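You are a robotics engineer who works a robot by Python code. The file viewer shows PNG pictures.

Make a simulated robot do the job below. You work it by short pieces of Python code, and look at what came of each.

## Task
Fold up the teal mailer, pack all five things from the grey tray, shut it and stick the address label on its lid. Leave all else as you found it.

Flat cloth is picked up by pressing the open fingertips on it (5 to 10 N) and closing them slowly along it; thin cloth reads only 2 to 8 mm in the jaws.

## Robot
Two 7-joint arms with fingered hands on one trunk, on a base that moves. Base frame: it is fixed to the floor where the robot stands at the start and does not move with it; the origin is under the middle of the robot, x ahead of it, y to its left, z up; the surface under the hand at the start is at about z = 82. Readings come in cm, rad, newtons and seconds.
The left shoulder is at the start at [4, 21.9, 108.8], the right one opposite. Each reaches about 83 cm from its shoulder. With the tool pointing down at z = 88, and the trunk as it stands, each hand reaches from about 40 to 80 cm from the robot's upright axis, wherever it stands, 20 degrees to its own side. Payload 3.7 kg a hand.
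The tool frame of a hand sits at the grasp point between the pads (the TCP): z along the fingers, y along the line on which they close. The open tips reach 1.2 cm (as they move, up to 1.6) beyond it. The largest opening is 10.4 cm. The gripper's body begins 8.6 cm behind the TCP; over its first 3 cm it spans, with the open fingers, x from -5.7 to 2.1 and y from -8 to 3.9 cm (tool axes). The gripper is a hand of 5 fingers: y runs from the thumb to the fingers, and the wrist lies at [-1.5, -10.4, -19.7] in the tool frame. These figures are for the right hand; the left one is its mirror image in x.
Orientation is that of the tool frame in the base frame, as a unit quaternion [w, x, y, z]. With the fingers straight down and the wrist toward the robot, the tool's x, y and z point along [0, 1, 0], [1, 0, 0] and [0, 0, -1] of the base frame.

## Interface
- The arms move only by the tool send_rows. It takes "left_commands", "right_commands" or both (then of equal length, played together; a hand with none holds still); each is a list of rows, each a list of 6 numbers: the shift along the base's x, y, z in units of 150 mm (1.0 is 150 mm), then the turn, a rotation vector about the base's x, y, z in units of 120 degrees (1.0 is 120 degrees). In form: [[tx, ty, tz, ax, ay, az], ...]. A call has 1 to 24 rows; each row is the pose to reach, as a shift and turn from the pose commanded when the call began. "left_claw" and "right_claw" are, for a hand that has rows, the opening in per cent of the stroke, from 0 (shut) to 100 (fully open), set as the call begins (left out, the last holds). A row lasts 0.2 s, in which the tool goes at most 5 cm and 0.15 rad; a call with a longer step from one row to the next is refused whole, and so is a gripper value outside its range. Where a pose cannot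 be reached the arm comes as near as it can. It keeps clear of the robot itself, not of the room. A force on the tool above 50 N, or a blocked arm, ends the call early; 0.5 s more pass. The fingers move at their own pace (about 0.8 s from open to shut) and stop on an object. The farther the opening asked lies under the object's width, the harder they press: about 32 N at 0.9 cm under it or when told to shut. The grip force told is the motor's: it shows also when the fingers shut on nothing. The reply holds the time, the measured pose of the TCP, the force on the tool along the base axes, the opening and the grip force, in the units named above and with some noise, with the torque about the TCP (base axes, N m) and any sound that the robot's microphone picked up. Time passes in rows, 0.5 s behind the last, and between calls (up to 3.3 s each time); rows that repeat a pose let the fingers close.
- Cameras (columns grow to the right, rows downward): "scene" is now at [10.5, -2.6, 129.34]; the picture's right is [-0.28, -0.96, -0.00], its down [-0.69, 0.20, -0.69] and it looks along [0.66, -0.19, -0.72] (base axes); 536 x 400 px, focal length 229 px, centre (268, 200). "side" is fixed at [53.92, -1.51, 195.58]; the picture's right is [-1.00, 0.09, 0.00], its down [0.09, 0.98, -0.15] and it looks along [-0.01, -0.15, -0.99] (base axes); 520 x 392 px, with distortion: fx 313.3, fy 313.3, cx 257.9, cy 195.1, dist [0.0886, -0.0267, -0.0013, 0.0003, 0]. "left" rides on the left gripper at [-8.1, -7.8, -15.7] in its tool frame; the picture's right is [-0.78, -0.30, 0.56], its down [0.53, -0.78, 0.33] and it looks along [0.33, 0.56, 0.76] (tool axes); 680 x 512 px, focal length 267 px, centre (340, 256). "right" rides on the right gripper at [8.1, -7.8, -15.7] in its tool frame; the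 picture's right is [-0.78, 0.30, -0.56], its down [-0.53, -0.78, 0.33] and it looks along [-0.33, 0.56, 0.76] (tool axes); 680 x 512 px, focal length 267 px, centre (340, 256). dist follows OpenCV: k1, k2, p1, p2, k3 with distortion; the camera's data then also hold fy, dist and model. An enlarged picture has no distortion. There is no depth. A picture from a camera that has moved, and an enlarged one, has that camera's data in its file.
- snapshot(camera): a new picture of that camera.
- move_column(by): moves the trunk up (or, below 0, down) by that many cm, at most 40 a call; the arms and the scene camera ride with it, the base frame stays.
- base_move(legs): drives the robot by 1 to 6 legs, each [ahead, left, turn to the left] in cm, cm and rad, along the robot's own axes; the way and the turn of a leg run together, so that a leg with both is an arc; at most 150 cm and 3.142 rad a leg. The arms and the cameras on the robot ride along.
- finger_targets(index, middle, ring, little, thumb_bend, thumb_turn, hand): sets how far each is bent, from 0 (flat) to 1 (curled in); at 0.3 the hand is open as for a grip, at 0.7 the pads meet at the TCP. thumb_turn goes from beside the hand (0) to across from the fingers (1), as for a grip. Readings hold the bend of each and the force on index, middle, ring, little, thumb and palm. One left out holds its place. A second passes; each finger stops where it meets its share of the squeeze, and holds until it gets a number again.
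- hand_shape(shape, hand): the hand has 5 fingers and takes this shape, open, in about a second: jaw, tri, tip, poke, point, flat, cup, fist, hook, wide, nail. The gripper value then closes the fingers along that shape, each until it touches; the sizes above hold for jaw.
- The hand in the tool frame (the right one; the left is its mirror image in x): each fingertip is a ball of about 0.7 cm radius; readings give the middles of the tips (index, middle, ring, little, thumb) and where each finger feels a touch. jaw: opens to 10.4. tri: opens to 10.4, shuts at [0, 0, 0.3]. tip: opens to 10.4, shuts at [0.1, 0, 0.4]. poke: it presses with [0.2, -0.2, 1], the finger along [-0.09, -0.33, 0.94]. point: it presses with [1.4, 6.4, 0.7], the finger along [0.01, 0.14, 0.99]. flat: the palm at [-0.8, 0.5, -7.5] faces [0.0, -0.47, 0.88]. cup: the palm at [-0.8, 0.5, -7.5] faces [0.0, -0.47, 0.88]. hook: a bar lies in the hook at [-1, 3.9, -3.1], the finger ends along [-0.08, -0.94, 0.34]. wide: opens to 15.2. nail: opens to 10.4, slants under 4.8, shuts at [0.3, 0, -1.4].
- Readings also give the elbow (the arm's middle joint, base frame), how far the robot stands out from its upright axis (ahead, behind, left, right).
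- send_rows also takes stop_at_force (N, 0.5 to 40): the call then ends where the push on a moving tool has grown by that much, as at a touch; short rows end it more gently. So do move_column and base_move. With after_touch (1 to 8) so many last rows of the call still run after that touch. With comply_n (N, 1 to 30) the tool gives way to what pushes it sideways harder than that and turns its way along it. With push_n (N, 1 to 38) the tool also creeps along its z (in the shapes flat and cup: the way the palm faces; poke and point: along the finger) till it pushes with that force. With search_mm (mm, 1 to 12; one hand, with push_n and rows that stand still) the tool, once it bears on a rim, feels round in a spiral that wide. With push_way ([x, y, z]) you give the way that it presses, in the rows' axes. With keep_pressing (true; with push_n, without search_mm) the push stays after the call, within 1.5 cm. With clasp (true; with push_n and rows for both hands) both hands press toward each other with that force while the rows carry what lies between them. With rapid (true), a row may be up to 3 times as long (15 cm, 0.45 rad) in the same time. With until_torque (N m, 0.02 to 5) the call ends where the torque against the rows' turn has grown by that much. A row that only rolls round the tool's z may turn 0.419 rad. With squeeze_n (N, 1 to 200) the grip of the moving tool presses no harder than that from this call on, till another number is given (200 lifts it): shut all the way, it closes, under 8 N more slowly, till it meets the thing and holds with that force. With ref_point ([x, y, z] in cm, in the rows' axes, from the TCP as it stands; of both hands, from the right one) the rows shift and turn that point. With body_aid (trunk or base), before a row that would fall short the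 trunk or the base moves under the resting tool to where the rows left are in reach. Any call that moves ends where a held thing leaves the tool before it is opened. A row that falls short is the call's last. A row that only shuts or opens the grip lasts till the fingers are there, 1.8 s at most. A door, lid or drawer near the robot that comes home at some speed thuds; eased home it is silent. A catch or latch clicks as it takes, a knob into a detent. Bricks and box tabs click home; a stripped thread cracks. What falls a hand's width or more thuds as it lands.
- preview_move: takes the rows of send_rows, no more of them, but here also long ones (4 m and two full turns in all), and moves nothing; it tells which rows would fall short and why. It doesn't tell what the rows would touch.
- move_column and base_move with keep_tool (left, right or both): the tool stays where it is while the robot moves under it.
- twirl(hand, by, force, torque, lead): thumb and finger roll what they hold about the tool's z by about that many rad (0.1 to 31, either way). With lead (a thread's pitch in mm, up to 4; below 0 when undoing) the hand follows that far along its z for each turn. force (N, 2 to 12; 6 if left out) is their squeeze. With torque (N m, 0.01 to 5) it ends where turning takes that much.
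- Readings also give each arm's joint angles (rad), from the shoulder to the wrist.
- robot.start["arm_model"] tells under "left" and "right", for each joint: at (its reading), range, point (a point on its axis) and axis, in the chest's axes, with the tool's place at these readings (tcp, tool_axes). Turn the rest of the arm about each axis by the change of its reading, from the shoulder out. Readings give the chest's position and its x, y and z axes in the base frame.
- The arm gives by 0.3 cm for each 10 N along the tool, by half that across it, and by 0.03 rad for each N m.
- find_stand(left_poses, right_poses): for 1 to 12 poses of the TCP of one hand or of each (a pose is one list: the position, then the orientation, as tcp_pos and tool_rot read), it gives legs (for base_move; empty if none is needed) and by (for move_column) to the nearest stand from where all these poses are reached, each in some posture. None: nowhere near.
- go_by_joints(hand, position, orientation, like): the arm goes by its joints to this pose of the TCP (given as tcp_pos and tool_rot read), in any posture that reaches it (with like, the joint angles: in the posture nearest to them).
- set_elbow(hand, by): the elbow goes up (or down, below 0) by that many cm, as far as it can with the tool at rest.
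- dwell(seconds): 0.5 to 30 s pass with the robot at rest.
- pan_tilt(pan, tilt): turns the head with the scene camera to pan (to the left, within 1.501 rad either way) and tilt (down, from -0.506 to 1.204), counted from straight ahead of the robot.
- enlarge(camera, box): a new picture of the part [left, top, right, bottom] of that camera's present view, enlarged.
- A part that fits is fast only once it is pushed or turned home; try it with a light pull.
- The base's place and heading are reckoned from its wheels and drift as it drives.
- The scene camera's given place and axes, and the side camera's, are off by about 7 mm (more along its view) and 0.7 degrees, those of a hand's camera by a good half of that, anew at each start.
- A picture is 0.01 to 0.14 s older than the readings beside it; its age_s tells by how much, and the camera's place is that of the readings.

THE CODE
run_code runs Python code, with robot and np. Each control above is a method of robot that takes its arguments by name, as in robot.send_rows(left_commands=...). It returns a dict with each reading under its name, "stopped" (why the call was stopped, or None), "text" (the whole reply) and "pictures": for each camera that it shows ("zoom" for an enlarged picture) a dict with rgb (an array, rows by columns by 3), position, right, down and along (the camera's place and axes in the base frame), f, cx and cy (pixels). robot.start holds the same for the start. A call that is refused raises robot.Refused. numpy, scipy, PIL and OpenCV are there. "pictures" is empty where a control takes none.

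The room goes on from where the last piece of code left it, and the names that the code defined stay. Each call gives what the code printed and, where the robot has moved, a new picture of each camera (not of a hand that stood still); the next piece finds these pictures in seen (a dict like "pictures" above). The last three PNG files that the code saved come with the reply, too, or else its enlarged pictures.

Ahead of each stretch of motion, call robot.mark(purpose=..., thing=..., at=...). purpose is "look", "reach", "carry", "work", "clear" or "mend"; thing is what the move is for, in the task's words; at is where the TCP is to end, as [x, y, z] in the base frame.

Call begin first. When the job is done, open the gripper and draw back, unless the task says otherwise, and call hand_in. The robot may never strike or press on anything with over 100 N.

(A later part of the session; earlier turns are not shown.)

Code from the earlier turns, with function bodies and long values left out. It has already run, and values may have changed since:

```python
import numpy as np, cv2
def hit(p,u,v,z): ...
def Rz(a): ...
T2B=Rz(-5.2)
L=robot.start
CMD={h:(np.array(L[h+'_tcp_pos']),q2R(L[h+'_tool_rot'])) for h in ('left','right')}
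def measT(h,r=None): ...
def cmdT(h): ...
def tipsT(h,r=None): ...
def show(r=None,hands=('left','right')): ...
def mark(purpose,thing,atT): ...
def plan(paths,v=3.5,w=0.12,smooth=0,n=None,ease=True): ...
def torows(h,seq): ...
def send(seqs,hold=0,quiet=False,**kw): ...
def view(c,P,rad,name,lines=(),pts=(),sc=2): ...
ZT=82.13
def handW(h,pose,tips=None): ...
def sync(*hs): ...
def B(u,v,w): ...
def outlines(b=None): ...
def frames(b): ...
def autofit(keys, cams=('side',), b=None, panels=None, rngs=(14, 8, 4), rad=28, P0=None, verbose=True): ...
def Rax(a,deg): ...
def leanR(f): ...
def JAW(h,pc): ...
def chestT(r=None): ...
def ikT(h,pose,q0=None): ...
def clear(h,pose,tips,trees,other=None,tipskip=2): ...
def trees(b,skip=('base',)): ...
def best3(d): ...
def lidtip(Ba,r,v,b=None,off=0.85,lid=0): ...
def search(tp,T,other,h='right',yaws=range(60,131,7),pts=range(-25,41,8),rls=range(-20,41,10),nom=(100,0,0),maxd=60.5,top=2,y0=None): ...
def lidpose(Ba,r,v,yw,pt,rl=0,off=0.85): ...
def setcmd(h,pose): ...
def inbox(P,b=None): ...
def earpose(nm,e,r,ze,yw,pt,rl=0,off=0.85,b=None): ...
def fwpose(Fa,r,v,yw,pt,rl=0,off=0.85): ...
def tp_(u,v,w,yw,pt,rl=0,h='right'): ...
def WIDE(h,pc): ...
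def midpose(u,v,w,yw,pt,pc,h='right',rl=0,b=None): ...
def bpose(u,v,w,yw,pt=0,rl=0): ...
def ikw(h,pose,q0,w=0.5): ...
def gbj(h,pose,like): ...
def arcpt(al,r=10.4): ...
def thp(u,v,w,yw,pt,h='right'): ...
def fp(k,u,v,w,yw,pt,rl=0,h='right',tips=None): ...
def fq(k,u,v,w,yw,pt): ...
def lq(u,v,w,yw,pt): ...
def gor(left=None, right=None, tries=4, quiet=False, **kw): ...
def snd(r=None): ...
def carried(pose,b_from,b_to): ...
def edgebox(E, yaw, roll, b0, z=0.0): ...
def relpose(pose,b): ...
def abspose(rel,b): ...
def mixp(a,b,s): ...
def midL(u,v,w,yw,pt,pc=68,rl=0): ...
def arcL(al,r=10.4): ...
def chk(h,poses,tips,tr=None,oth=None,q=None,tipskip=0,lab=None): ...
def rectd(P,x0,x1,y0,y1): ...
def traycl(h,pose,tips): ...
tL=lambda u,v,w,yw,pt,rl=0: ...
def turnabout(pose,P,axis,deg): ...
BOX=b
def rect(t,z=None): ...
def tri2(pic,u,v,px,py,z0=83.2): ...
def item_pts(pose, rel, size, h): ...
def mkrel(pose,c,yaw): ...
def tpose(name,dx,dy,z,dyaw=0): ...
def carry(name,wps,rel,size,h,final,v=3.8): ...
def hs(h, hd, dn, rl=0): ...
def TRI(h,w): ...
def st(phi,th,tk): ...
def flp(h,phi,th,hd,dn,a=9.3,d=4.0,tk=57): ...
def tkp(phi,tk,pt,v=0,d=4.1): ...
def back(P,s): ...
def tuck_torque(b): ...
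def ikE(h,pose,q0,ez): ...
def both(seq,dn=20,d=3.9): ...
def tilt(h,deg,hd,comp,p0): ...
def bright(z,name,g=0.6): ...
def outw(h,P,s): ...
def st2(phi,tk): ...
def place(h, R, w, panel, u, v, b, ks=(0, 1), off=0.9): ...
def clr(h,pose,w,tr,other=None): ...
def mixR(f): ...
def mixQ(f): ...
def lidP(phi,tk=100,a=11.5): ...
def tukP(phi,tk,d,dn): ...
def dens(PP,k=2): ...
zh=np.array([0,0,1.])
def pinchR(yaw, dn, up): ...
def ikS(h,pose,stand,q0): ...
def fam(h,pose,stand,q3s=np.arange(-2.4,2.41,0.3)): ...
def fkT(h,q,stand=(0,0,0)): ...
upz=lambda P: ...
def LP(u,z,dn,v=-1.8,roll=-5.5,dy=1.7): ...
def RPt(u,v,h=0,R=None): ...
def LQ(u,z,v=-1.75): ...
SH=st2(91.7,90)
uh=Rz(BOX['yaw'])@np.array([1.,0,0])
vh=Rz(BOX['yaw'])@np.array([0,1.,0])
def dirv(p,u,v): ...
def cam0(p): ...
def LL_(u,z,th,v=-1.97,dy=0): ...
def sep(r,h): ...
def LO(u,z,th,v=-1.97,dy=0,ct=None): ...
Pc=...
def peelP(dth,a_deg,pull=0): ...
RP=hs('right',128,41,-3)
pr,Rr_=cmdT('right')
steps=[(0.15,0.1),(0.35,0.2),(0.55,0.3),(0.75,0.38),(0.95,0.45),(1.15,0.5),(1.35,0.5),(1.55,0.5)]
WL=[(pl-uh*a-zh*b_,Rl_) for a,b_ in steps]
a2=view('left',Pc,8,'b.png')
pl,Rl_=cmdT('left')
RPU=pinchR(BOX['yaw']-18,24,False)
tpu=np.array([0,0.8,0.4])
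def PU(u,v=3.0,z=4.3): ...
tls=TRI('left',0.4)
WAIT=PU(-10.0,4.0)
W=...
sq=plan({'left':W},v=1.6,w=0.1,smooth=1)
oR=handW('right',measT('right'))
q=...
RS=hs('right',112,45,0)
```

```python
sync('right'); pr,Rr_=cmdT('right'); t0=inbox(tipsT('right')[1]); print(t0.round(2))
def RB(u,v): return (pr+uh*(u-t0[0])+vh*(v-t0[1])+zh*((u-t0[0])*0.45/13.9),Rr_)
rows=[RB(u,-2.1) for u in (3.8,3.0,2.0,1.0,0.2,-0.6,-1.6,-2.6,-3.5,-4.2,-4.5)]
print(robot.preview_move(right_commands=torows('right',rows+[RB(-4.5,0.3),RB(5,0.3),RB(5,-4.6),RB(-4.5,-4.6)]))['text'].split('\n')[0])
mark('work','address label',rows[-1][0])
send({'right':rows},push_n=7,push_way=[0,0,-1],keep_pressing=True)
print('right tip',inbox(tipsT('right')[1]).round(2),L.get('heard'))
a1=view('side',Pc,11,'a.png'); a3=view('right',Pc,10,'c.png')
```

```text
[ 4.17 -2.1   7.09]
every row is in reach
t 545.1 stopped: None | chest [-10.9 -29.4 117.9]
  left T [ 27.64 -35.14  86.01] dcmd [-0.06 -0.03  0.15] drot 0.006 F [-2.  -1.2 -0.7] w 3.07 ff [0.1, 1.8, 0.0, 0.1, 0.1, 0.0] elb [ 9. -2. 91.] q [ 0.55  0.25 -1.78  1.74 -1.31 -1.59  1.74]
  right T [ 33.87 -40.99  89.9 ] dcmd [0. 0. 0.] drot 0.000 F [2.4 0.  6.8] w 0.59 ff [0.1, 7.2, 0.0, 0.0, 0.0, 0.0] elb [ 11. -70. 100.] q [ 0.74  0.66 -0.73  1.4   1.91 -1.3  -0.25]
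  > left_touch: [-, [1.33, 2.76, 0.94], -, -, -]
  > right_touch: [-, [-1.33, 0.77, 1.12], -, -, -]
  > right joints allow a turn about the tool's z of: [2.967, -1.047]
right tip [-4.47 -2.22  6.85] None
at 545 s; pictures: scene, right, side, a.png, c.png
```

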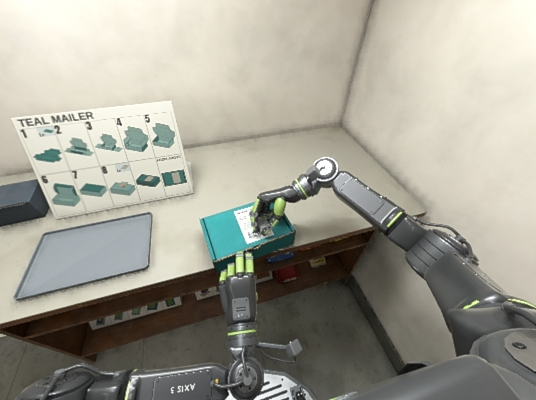

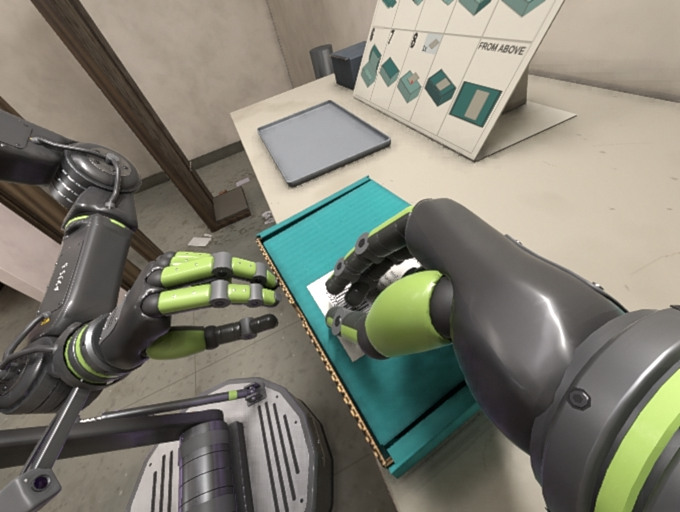

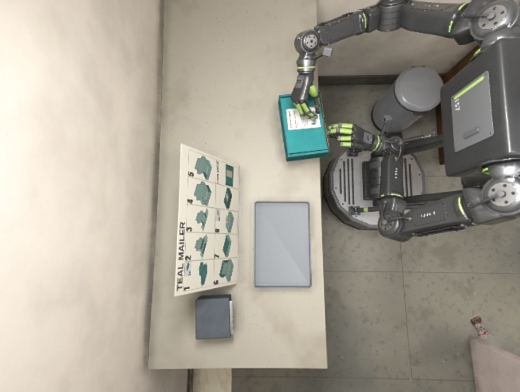

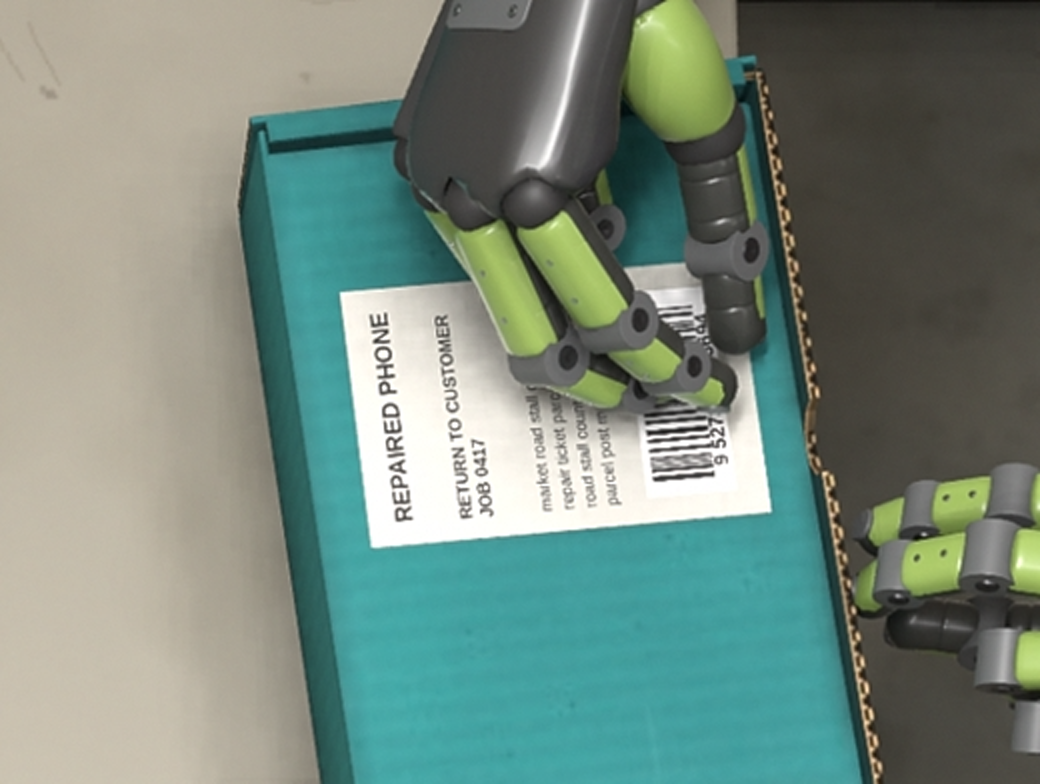

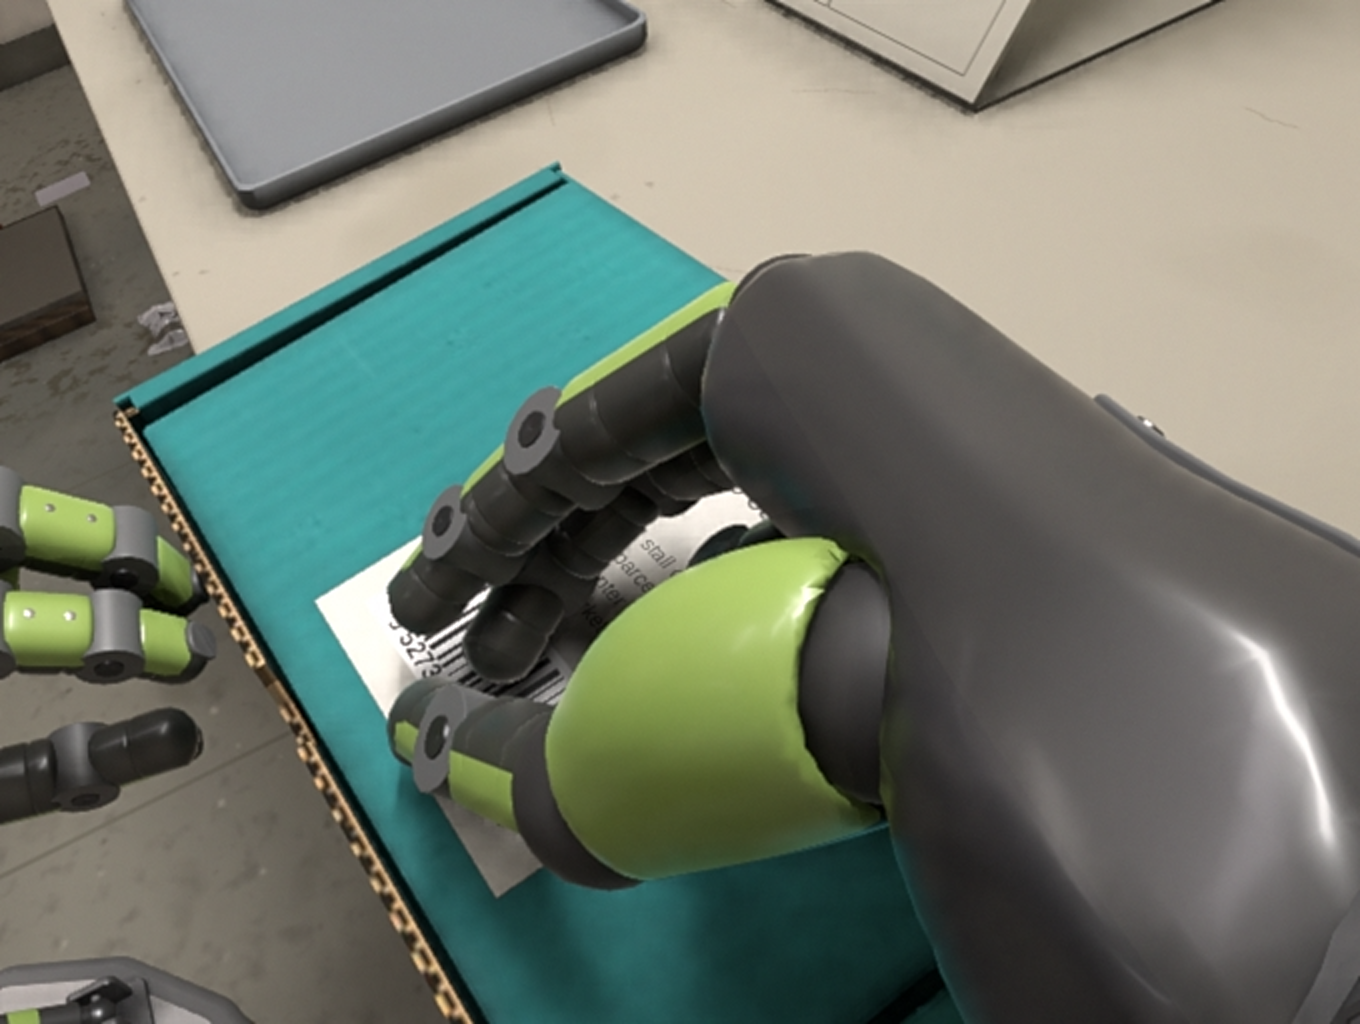

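```python
A_=hit(a1,251,118,ZT+6.5); B_=hit(a1,756,56,ZT+6.5); yw=np.degrees(np.arctan2(*(A_-B_)[[1,0]])); print(A_,B_,yw)
u_=Rz(yw)@np.array([1.,0,0]); v_=Rz(yw)@np.array([0,1.,0]); C_=(A_+B_)/2+v_*11.45+u_*0.1
BOX.update(X=float(C_[0]),Y=float(C_[1]),yaw=float(yw)); print(BOX); SH=st2(91.7,90); uh,vh=u_,v_
print('label',[inbox(hit(a1,*q,ZT+z)).round(2) for q,z in [((340,293),6.36),((371,548),6.36),((772,512),6.0)]])
print('lid',[inbox(hit(a1,*q,ZT+z)).round(2) for q,z in [((269,153),6.35),((335,640),6.35),((832,590),5.9)]])
print('right tip',inbox(tipsT('right')[1]).round(2),'left tips',[inbox(t).round(2) for t in tipsT('left')[[0,1,4]]])
view('side',B(0,0,6),15,'a.png',lines=outlines(SH))
```

```text
[ 46.61487136 -48.25260646  88.63      ] [ 32.11736856 -50.20405236  88.63      ] 7.66625688180088
{'X': 37.937767025628034, 'Y': -37.867329984529704, 'yaw': 7.66625688180088, 'tilt': 0.0, 'F': 89.34205519733156, 'B': 87.0, 'lid': 1.3930757410713805, 'tuck': 60, 'dL': -0.8248841759406362, 'dR': -2.486424426180759, 'eFL': 90, 'eFR': 91, 'eBL': 90, 'eBR': 91, 'sL': 90, 'sR': 90, 'tL': 90, 'tR': 90, 'iL': 90, 'iR': 90, 'Z': 0, 'pitch': 0, 'roll': 0}
label [array([ 5.42, -5.96,  6.27]), array([5.63, 1.65, 6.27]), array([-5.83,  1.94,  5.91])]
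lid [array([  6.83, -10.4 ,   6.26]), array([7.02, 4.19, 6.26]), array([-7.17,  4.4 ,  5.81])]
right tip [-3.47 -2.22  6.85] left tips [array([-8.81,  2.81,  5.76]), array([-8.36,  4.58,  5.62]), array([-10.49,   4.21,   1.58])]
at 545 s; pictures: a.png
```

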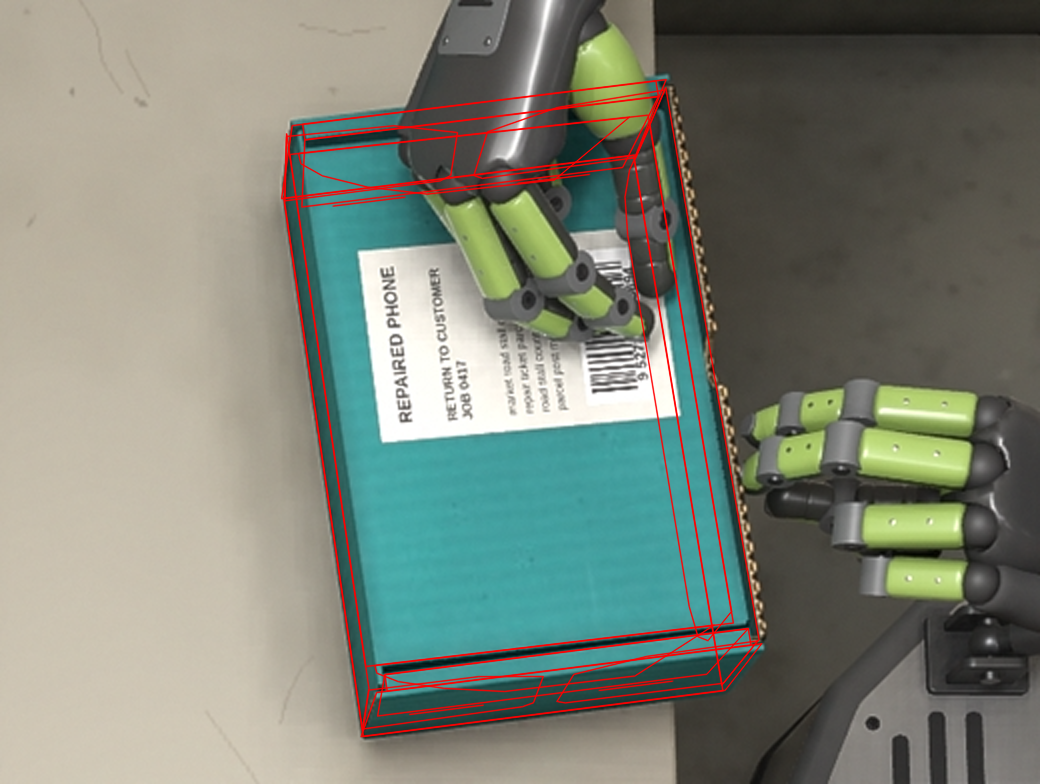

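```python
sync('right'); pr,Rr_=cmdT('right'); t0=inbox(tipsT('right')[1])
uv=[(-3.8,-2.6),(-4.3,-3.5),(-4.5,-4.3),(-3.6,-4.5),(-2.1,-4.55),(-0.6,-4.6),(0.9,-4.6),(2.4,-4.65),(3.7,-4.6),(4.3,-3.9),(4.4,-2.5),(4.4,-1.0),(4.2,0.2),(3.1,0.4),(1.6,0.45),(0.1,0.5),(-1.4,0.5),(-2.9,0.55),(-4.0,0.55),(-4.5,0.5)]
rows=[RB(*a) for a in uv]
oL=handW('left',measT('left')); print(min(clear('right',p,None,{},oL,0)['other'] for p in rows))
pv=robot.preview_move(right_commands=torows('right',rows))['text']; print(pv[:60])
if pv.startswith('every row'):
    mark('work','address label',rows[-1][0])
    send({'right':rows},push_n=4.5,push_way=[0,0,-1])
    print('right tip',inbox(tipsT('right')[1]).round(2),L.get('heard'))
    a1=view('side',B(0,0,6),15,'a.png',lines=outlines(SH)); a3=view('right',B(0,-2,6),10,'c.png')
```

```text
2.826178420748401
every row is in reach
right fingertips at the last pose, as 
t 549.6 stopped: None | chest [-11.  -29.4 118. ]
  left T [ 27.65 -34.98  85.97] dcmd [-0.04  0.13  0.11] drot 0.006 F [-1.3  0.1  0.5] w 3.07 ff [0.0, 1.2, 0.0, 0.1, 0.1, 0.1] elb [ 9. -2. 91.] q [ 0.55  0.25 -1.78  1.74 -1.31 -1.59  1.74]
  right T [ 32.4  -38.42  90.  ] dcmd [0. 0. 0.] drot 0.000 F [0.6 0.4 3.2] w 0.53 ff [0.1, 2.7, 0.1, 0.0, 0.1, 0.1] elb [ 10. -69.  99.] q [ 0.69  0.64 -0.7   1.49  1.84 -1.27 -0.17]
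  > left_touch: [-, [1.25, 2.79, 0.89], -, -, -]
  > right_touch: [-, [-1.23, 0.7, 1.2], -, -, -]
  > right joints allow a turn about the tool's z of: [2.967, -1.222]
right tip [-4.66  0.64  6.91] None
at 550 s; pictures: scene, right, side, a.png, c.png
```

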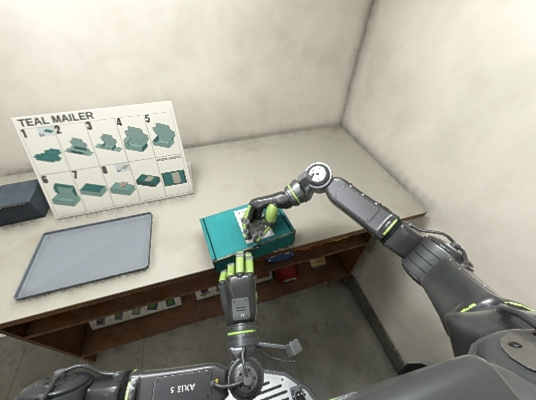

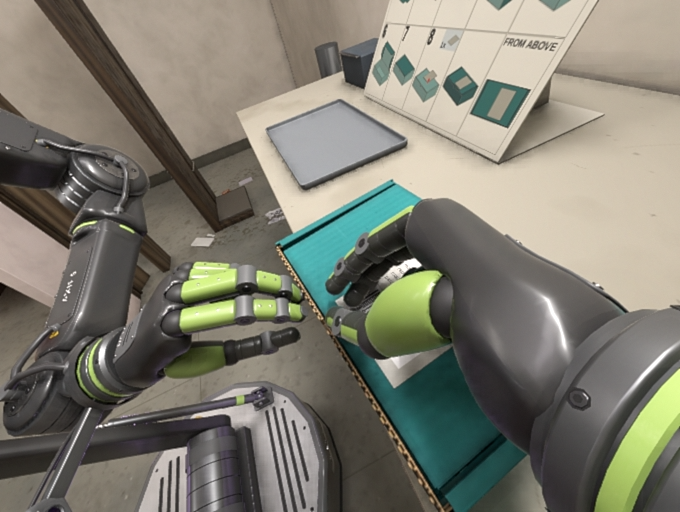

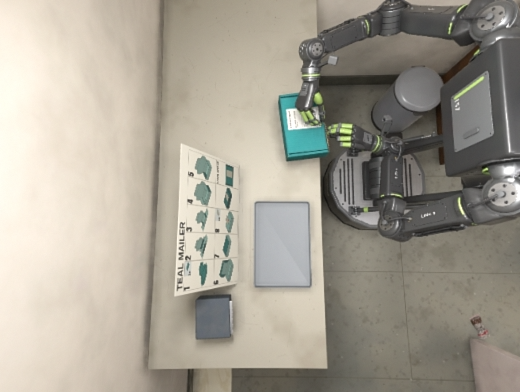

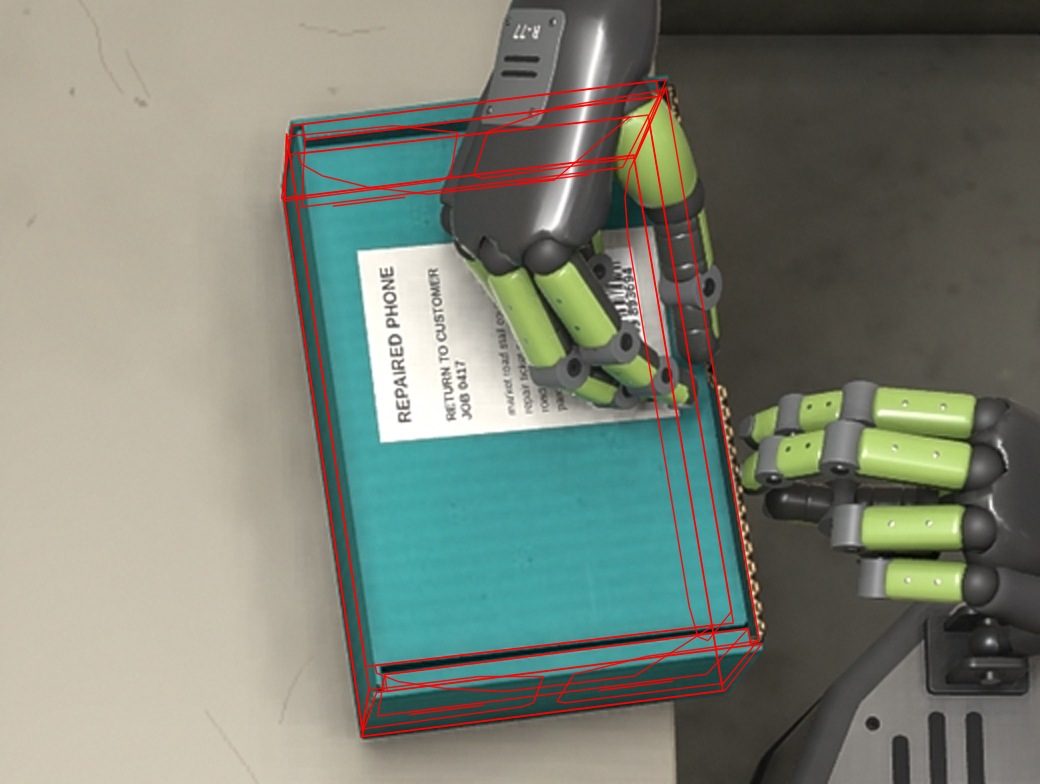

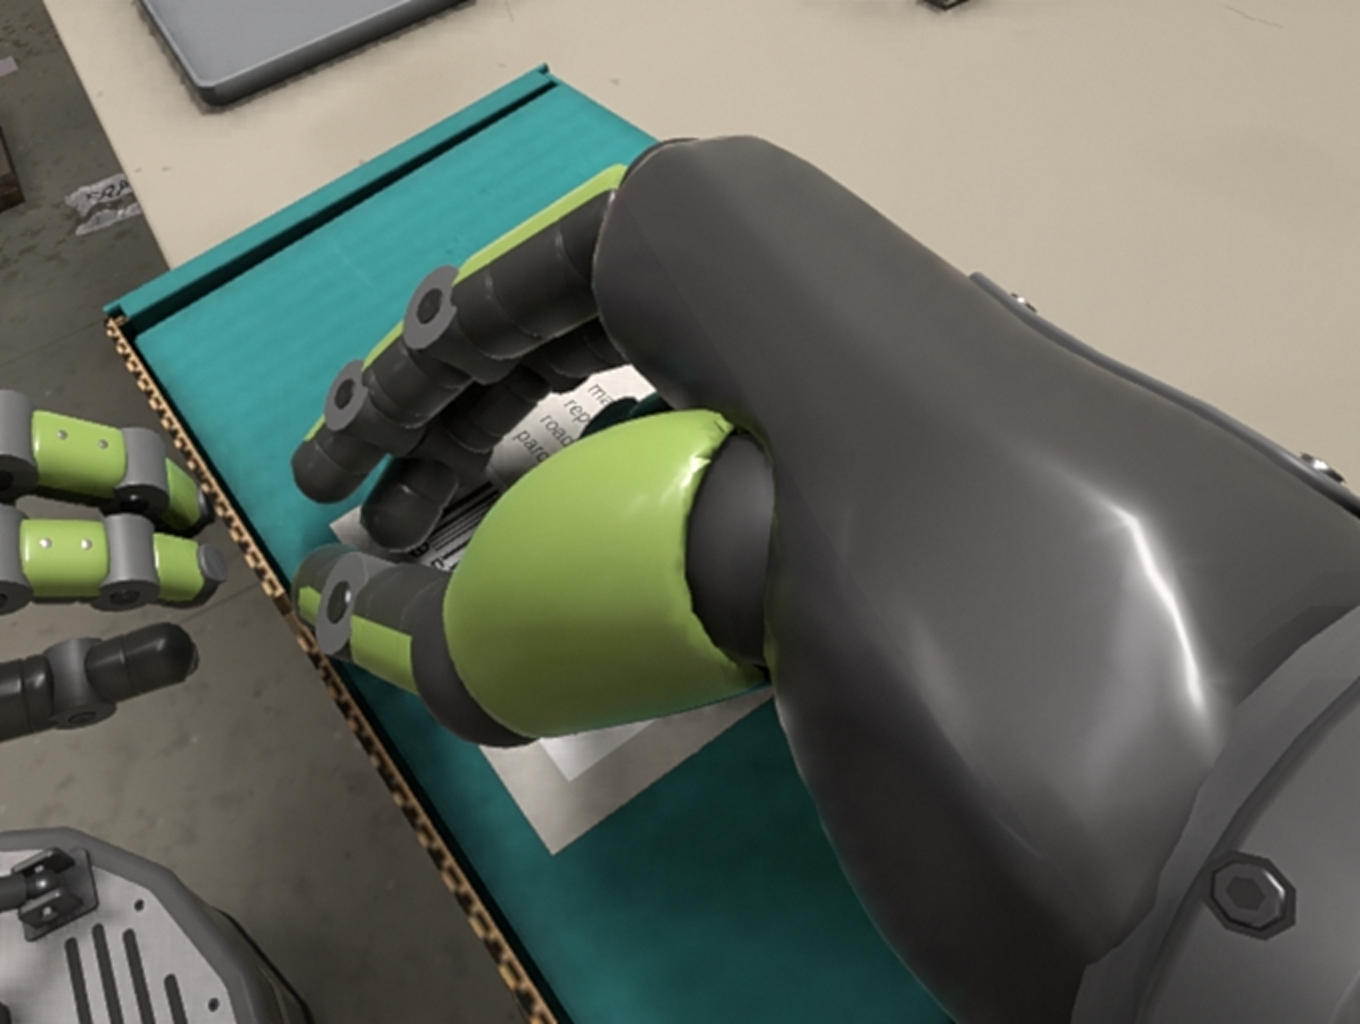

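```python
sync('right'); pr,Rr_=cmdT('right'); pl,Rl_=cmdT('left')
RPU=pinchR(BOX['yaw']-14,26,False); tpu=np.array([0.88,0.9,0.4])
def PU(u,v=1.4,z=4.6): return (B(u,v,z)-RPU@tpu,RPU)
xh=np.array([1.,0,0])
st_=PU(-8.9)
Lrows=[mixp((pl,Rl_),PU(-9.2,4.4),0.5),mixp((pl,Rl_),PU(-9.2,4.0),1.0),PU(-9.2,2.8),PU(-8.9,1.7)]+[(st_[0]+(xh*0.5+uh*0.5)*d,RPU) for d in (0.6,1.4,2.4,3.4,4.4,5.1,5.4)]
n=len(Lrows)
RMID=(B(-2,-17,16),hs('right',80,46,2))
Rrows=[(pr+zh*0.9,Rr_),(pr+zh*2.4-vh*0.5,Rr_)]
sv=CMD['right']; CMD['right']=(T2B@Rrows[-1][0],T2B@Rrows[-1][1]); Rrows+=plan({'right':[(pr+zh*5-vh*6,mixp((pr,Rr_),RMID,0.3)[1]),RMID]},n=n-2,smooth=1)['right']; CMD['right']=sv
tls=TRI('left',0.3)
print([round(float(clear('right',b_,None,trees(SH),handW('left',a),0)['other']),1) for a,b_ in zip(Lrows,Rrows)])
print([round(float(clear('left',a,tls,{},None,0)['table']),1) for a in Lrows])
print([round(float(min(clear('right',b_,None,trees(SH),None,0).values())),1) for b_ in Rrows])
pv=robot.preview_move(left_commands=torows('left',Lrows),right_commands=torows('right',Rrows))['text']; print(pv[:100])
if pv.startswith('every row'):
    mark('mend','teal mailer',Lrows[-1][0])
    send({'left':Lrows,'right':Rrows},left_claw=3); print(L.get('heard'))
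    a1=view('side',B(3,0,6),16,'a.png')
```

```text
[3.1, 4.0, 4.3, 5.4, 7.0, 8.6, 10.3, 12.0, 13.8, 15.6, 16.5]
[4.0, 4.2, 4.0, 3.7, 3.3, 2.8, 2.3, 1.9, 1.7, 1.6, 1.5]
[1.1, 2.6, 3.2, 4.3, 5.3, 5.8, 5.9, 6.5, 7.6, 9.1, 9.8]
every row is in reach
left fingertips at the last pose, as now bent (base frame): [[31.0, -42.0, 88.
t 552.3 stopped: None | chest [-11.  -29.5 118.2]
  left T [ 33.46 -37.97  86.37] dcmd [-0.    0.12  0.27] drot 0.005 F [-1.7  0.4 -0.2] w 0.27 ff [0.0, 1.9, 0.0, 0.0, 0.1, 0.0] elb [11. -5. 92.] q [ 0.59  0.13 -1.66  1.58 -1.19 -1.51  1.74]
  right T [ 38.15 -54.98  97.95] dcmd [-0.07  0.   -0.18] drot 0.006 F [1.2 0.6 0.4] w 0.57 ff [0.0, 0.0, 0.0, 0.1, 0.0, 0.1] elb [  0. -81. 108.] q [ 0.51  1.18 -0.5   1.88  1.52 -0.8   0.72]
  > left_touch: [-, [1.31, 1.47, 0.96], -, -, -]
  > left joints allow a turn about the tool's z of: [2.793, -0.873]
  > right joints allow a turn about the tool's z of: [3.142, -2.269]
None
at 552 s; pictures: scene, right, left, side, a.png
```

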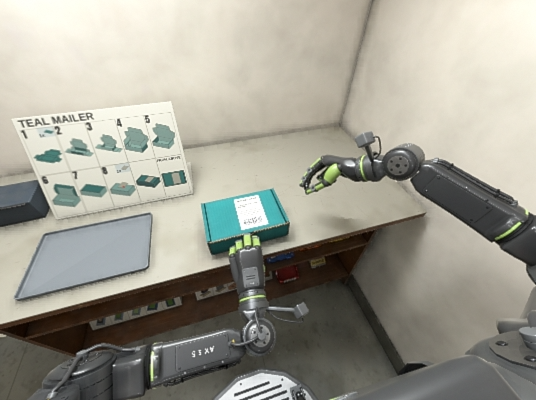

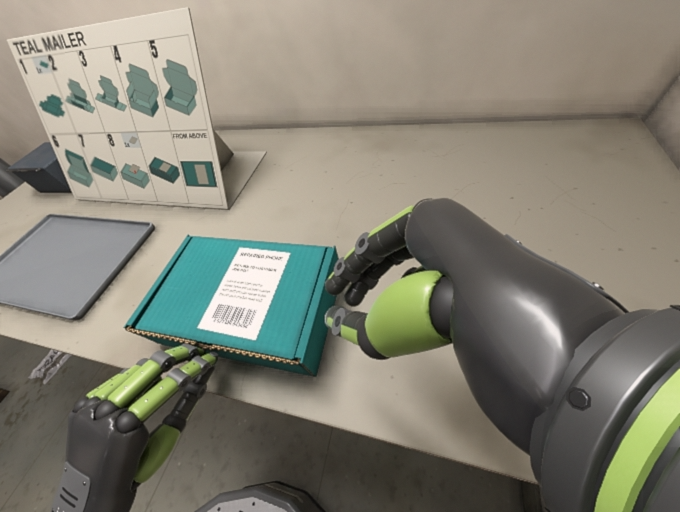

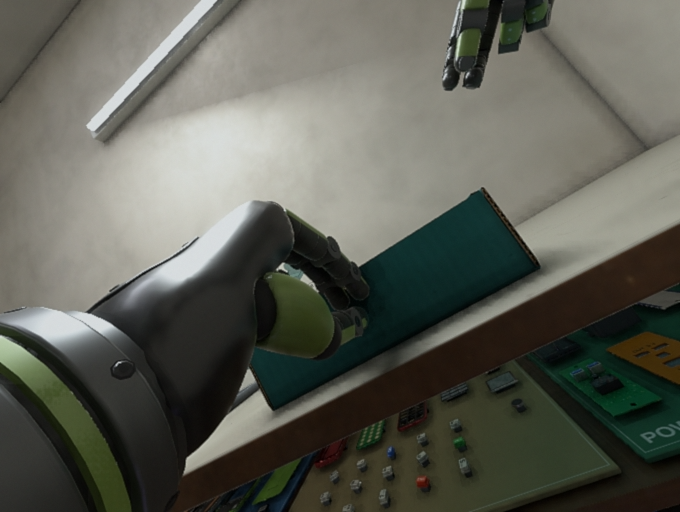

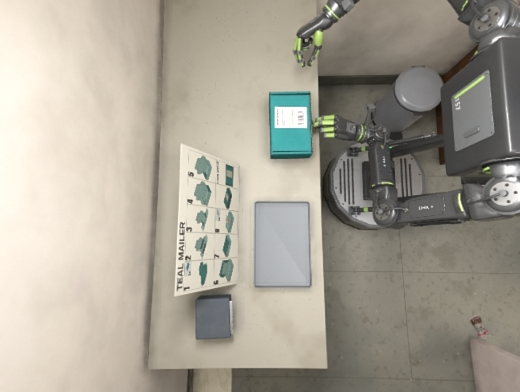

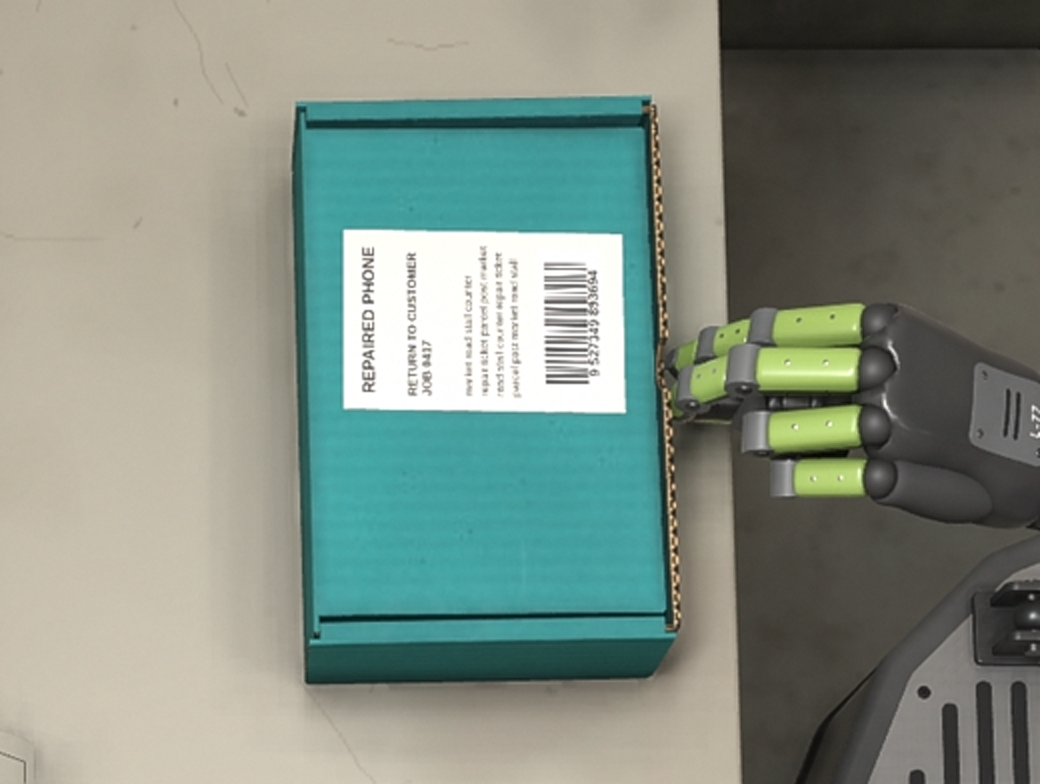

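```python
A_=hit(a1,296,102,ZT+6.5); B_=hit(a1,652,96,ZT+6.5); yw=np.degrees(np.arctan2(*(A_-B_)[[1,0]]))
u_=Rz(yw)@np.array([1.,0,0]); v_=Rz(yw)@np.array([0,1.,0]); C_=(A_+B_)/2+v_*11.45+u_*0.1
BOX.update(X=float(C_[0]),Y=float(C_[1]),yaw=float(yw)); SH=st2(91.7,90); uh,vh=u_,v_; print(C_,yw)
pl,Rl_=cmdT('left'); pr,Rr_=cmdT('right')
REST_L=(np.array([32,-12,101.]),pinchR(-22,36,False)); REST_R=(np.array([36,-62,106.]),hs('right',50,48,5))
L1=[(pl+np.array([-2.0,0.3,0.3]),Rl_),(pl+np.array([-4.5,3.5,4.0]),mixp((pl,Rl_),REST_L,0.25)[1]),REST_L]
sq=plan({'left':L1,'right':[REST_R]},v=3.2,w=0.1,smooth=1); n=len(sq['left']); k=4; print(n)
print([round(float(min(clear('left',a,TRI('left',0.3 if i<k else 10.4),trees(SH),None,0).values())),1) for i,a in enumerate(sq['left'])])
print([round(float(min(clear('right',a,TRI('right',10.4),trees(SH),None,0).values())),1) for a in sq['right']])
pv=robot.preview_move(left_commands=torows('left',sq['left']),right_commands=torows('right',sq['right']))['text']; print(pv[:200])
```

```text
[ 42.63724088 -38.16523016  88.63      ] 1.2788018478893746
12
[1.9, 3.5, 5.0, 5.4, 6.0, 6.9, 7.9, 9.1, 10.3, 11.5, 12.7, 13.3]
[10.4, 11.5, 12.3, 13.1, 13.9, 14.7, 15.5, 16.2, 17.0, 17.8, 18.6, 18.9]
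every row is in reach
left fingertips at the last pose, as now bent (base frame): [[31.0, -15.9, 101.6], [31.9, -14.3, 101.7], [27.6, -10.3, 103.9], [27.5, -9.0, 104.2], [30.5, -14.6, 100.3]]
right fi
at 552 s; pictures: scene, side
```

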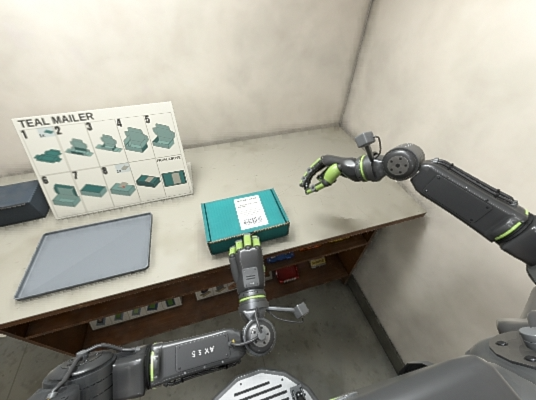

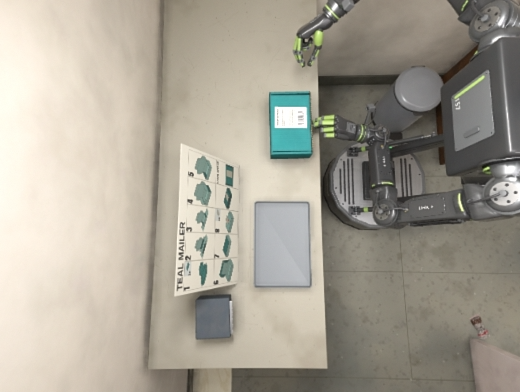

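```python
mark('clear','teal mailer',REST_L[0])
send({h:s[:3] for h,s in sq.items()},right_claw=100,quiet=True)
if not L['stopped']: send({h:s[3:] for h,s in sq.items()},left_claw=100)
else: show()
print(L.get('heard'))
f1=view('side',B(0,0,6),14,'a.png'); f2=view('scene',B(0,0,5),14,'b.png'); f3=view('right',B(0,0,5),14,'c.png')
```

```text
t 555.7 stopped: None | chest [-11.  -29.4 118. ]
  left T [ 31.84 -11.79 101.27] dcmd [-0.16  0.21  0.27] drot 0.002 F [-0.7 -0.6  0.2] w 10.29 ff [0.0, 0.0, 0.0, 0.1, 0.0, 0.1] elb [ -0.  23. 113.] q [ 0.93  1.37 -1.56  2.48 -0.84 -0.85  1.94]
  right T [ 35.96 -61.92 105.76] dcmd [-0.04  0.08 -0.24] drot 0.004 F [-0.1  0.5  0.3] w 10.13 ff [0.0, 0.0, 0.0, 0.0, 0.0, 0.0] elb [ -5. -83. 116.] q [ 0.47  1.49 -0.35  2.24  0.99 -1.02  1.83]
  > left joints allow a turn about the tool's z of: [0.698, -0.175]
  > right joints allow a turn about the tool's z of: [1.571, -6.283]
None
at 556 s; pictures: scene, right, left, side, a.png, b.png, c.png
```

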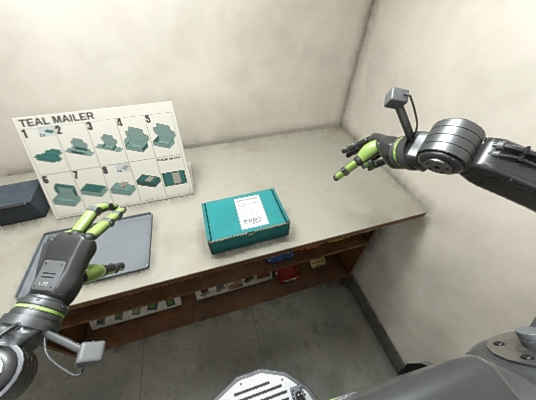

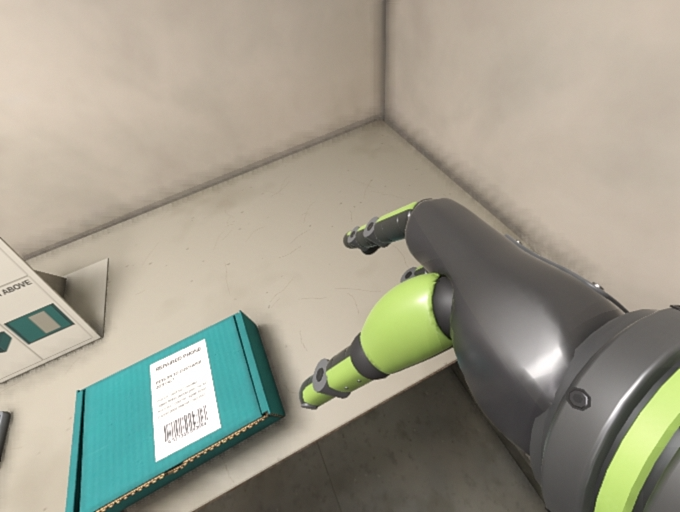

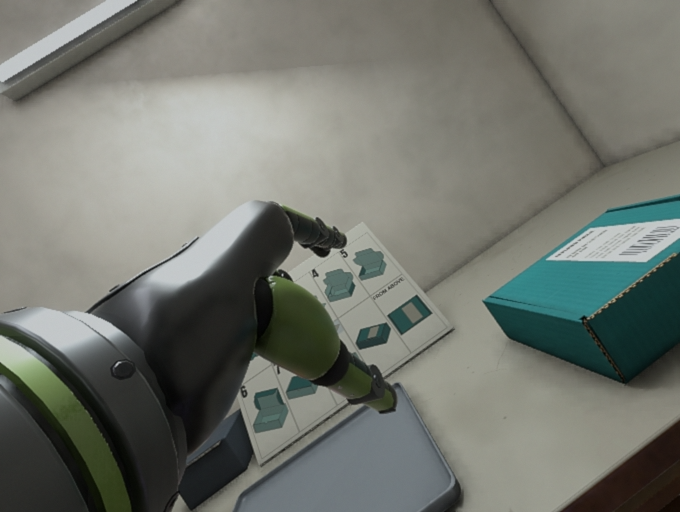

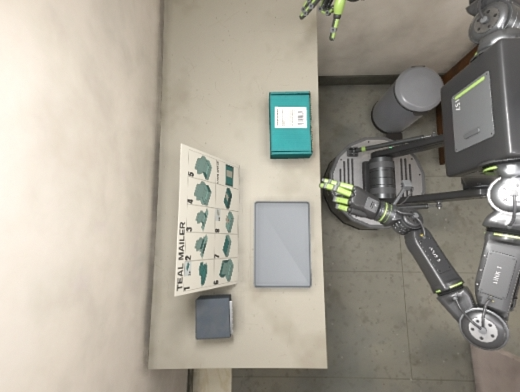

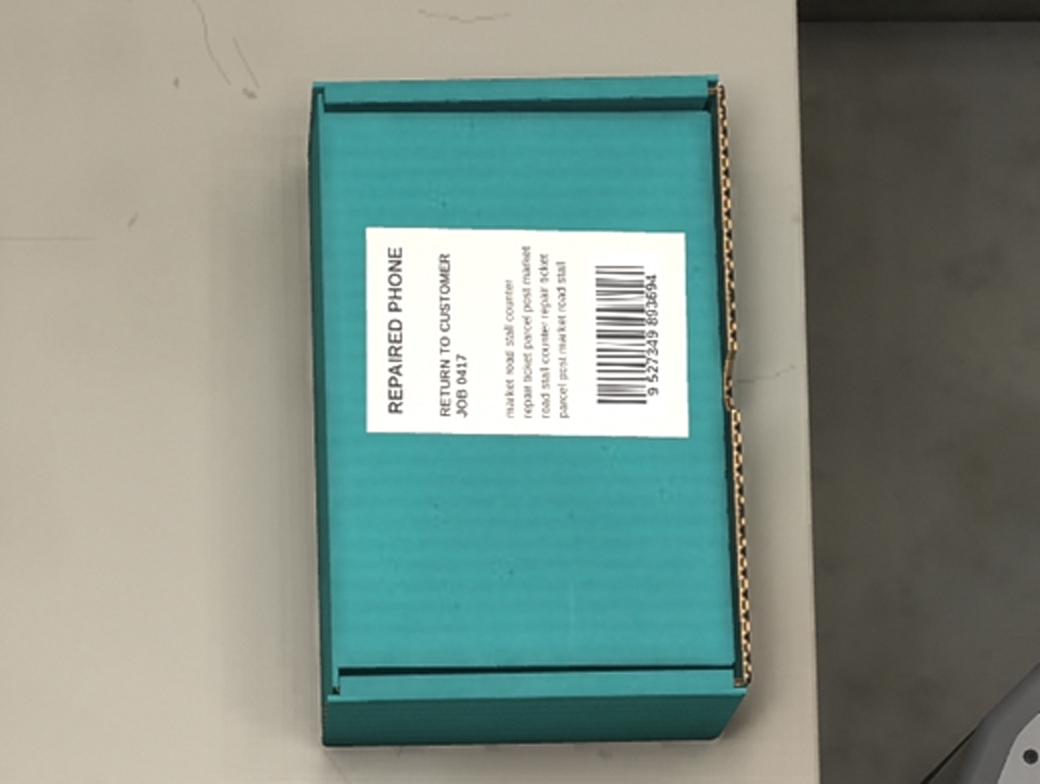

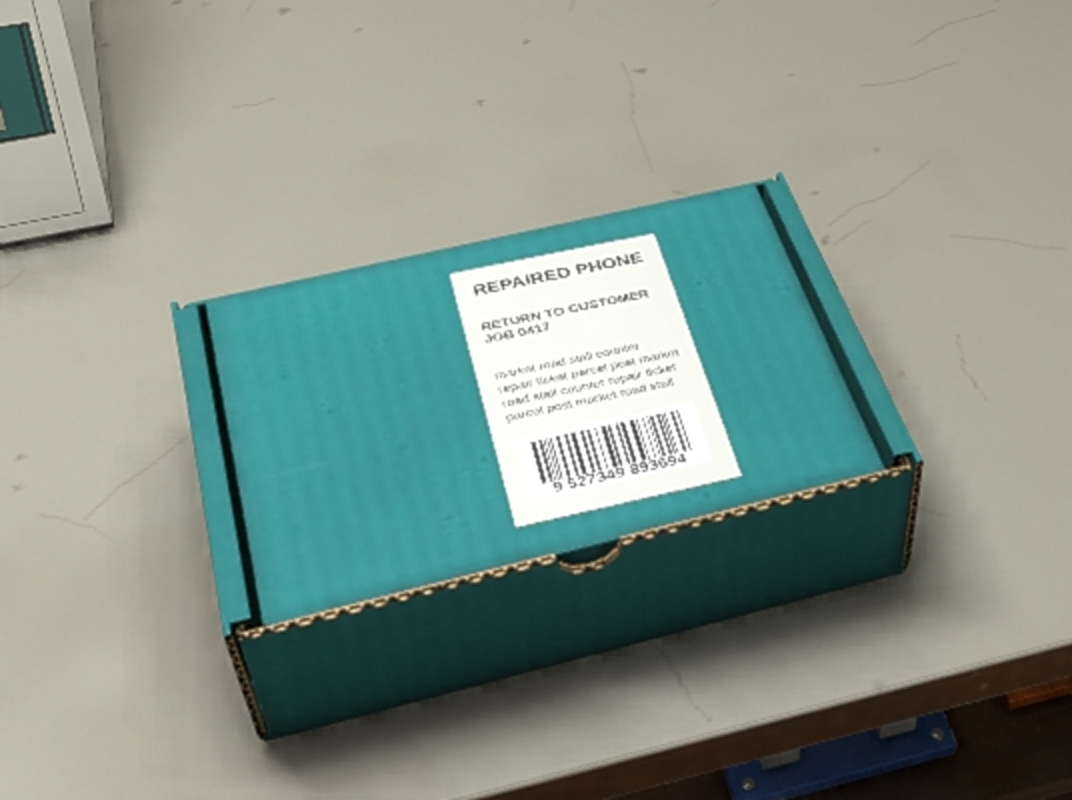

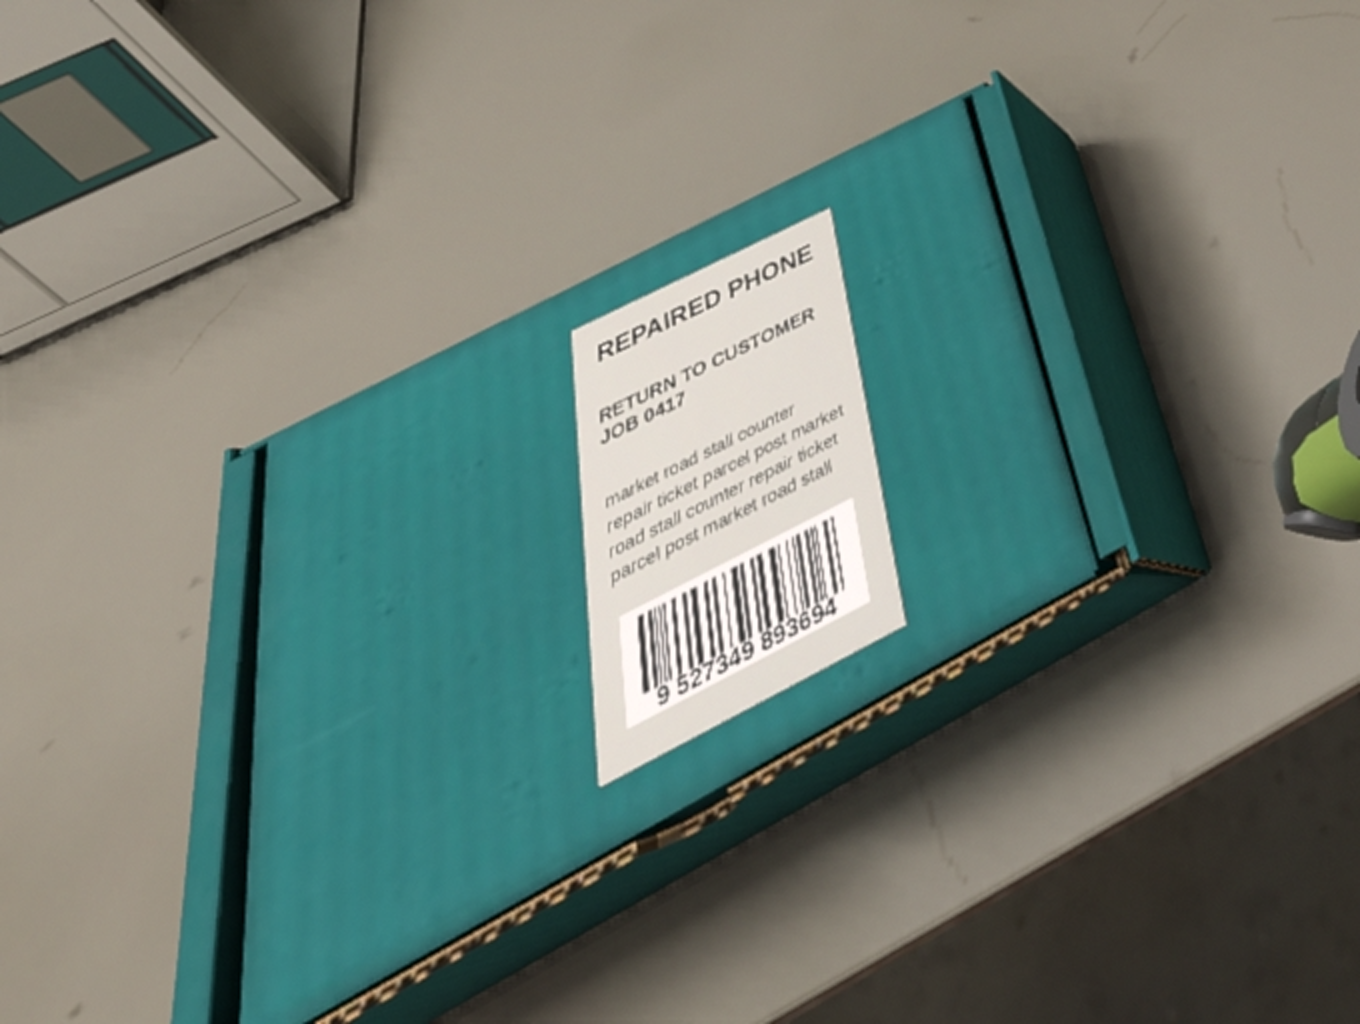

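```python
from PIL import Image
s0=np.array(robot.start['pictures']['side']['rgb']).astype(np.uint8); s1=np.array(robot.snapshot(camera='side')['pictures']['side']['rgb']).astype(np.uint8)
d=np.clip(np.abs(s0.astype(int)-s1.astype(int)).max(2)*3,0,255).astype(np.uint8)
Image.fromarray(np.hstack([s0,s1,np.dstack([d]*3)])).resize((1950,490)).save('a.png')
f4=view('left',B(0,2,5),11,'b.png'); bright(f4,'b.png',0.7)
```

```text
at 556 s; pictures: a.png, b.png
```

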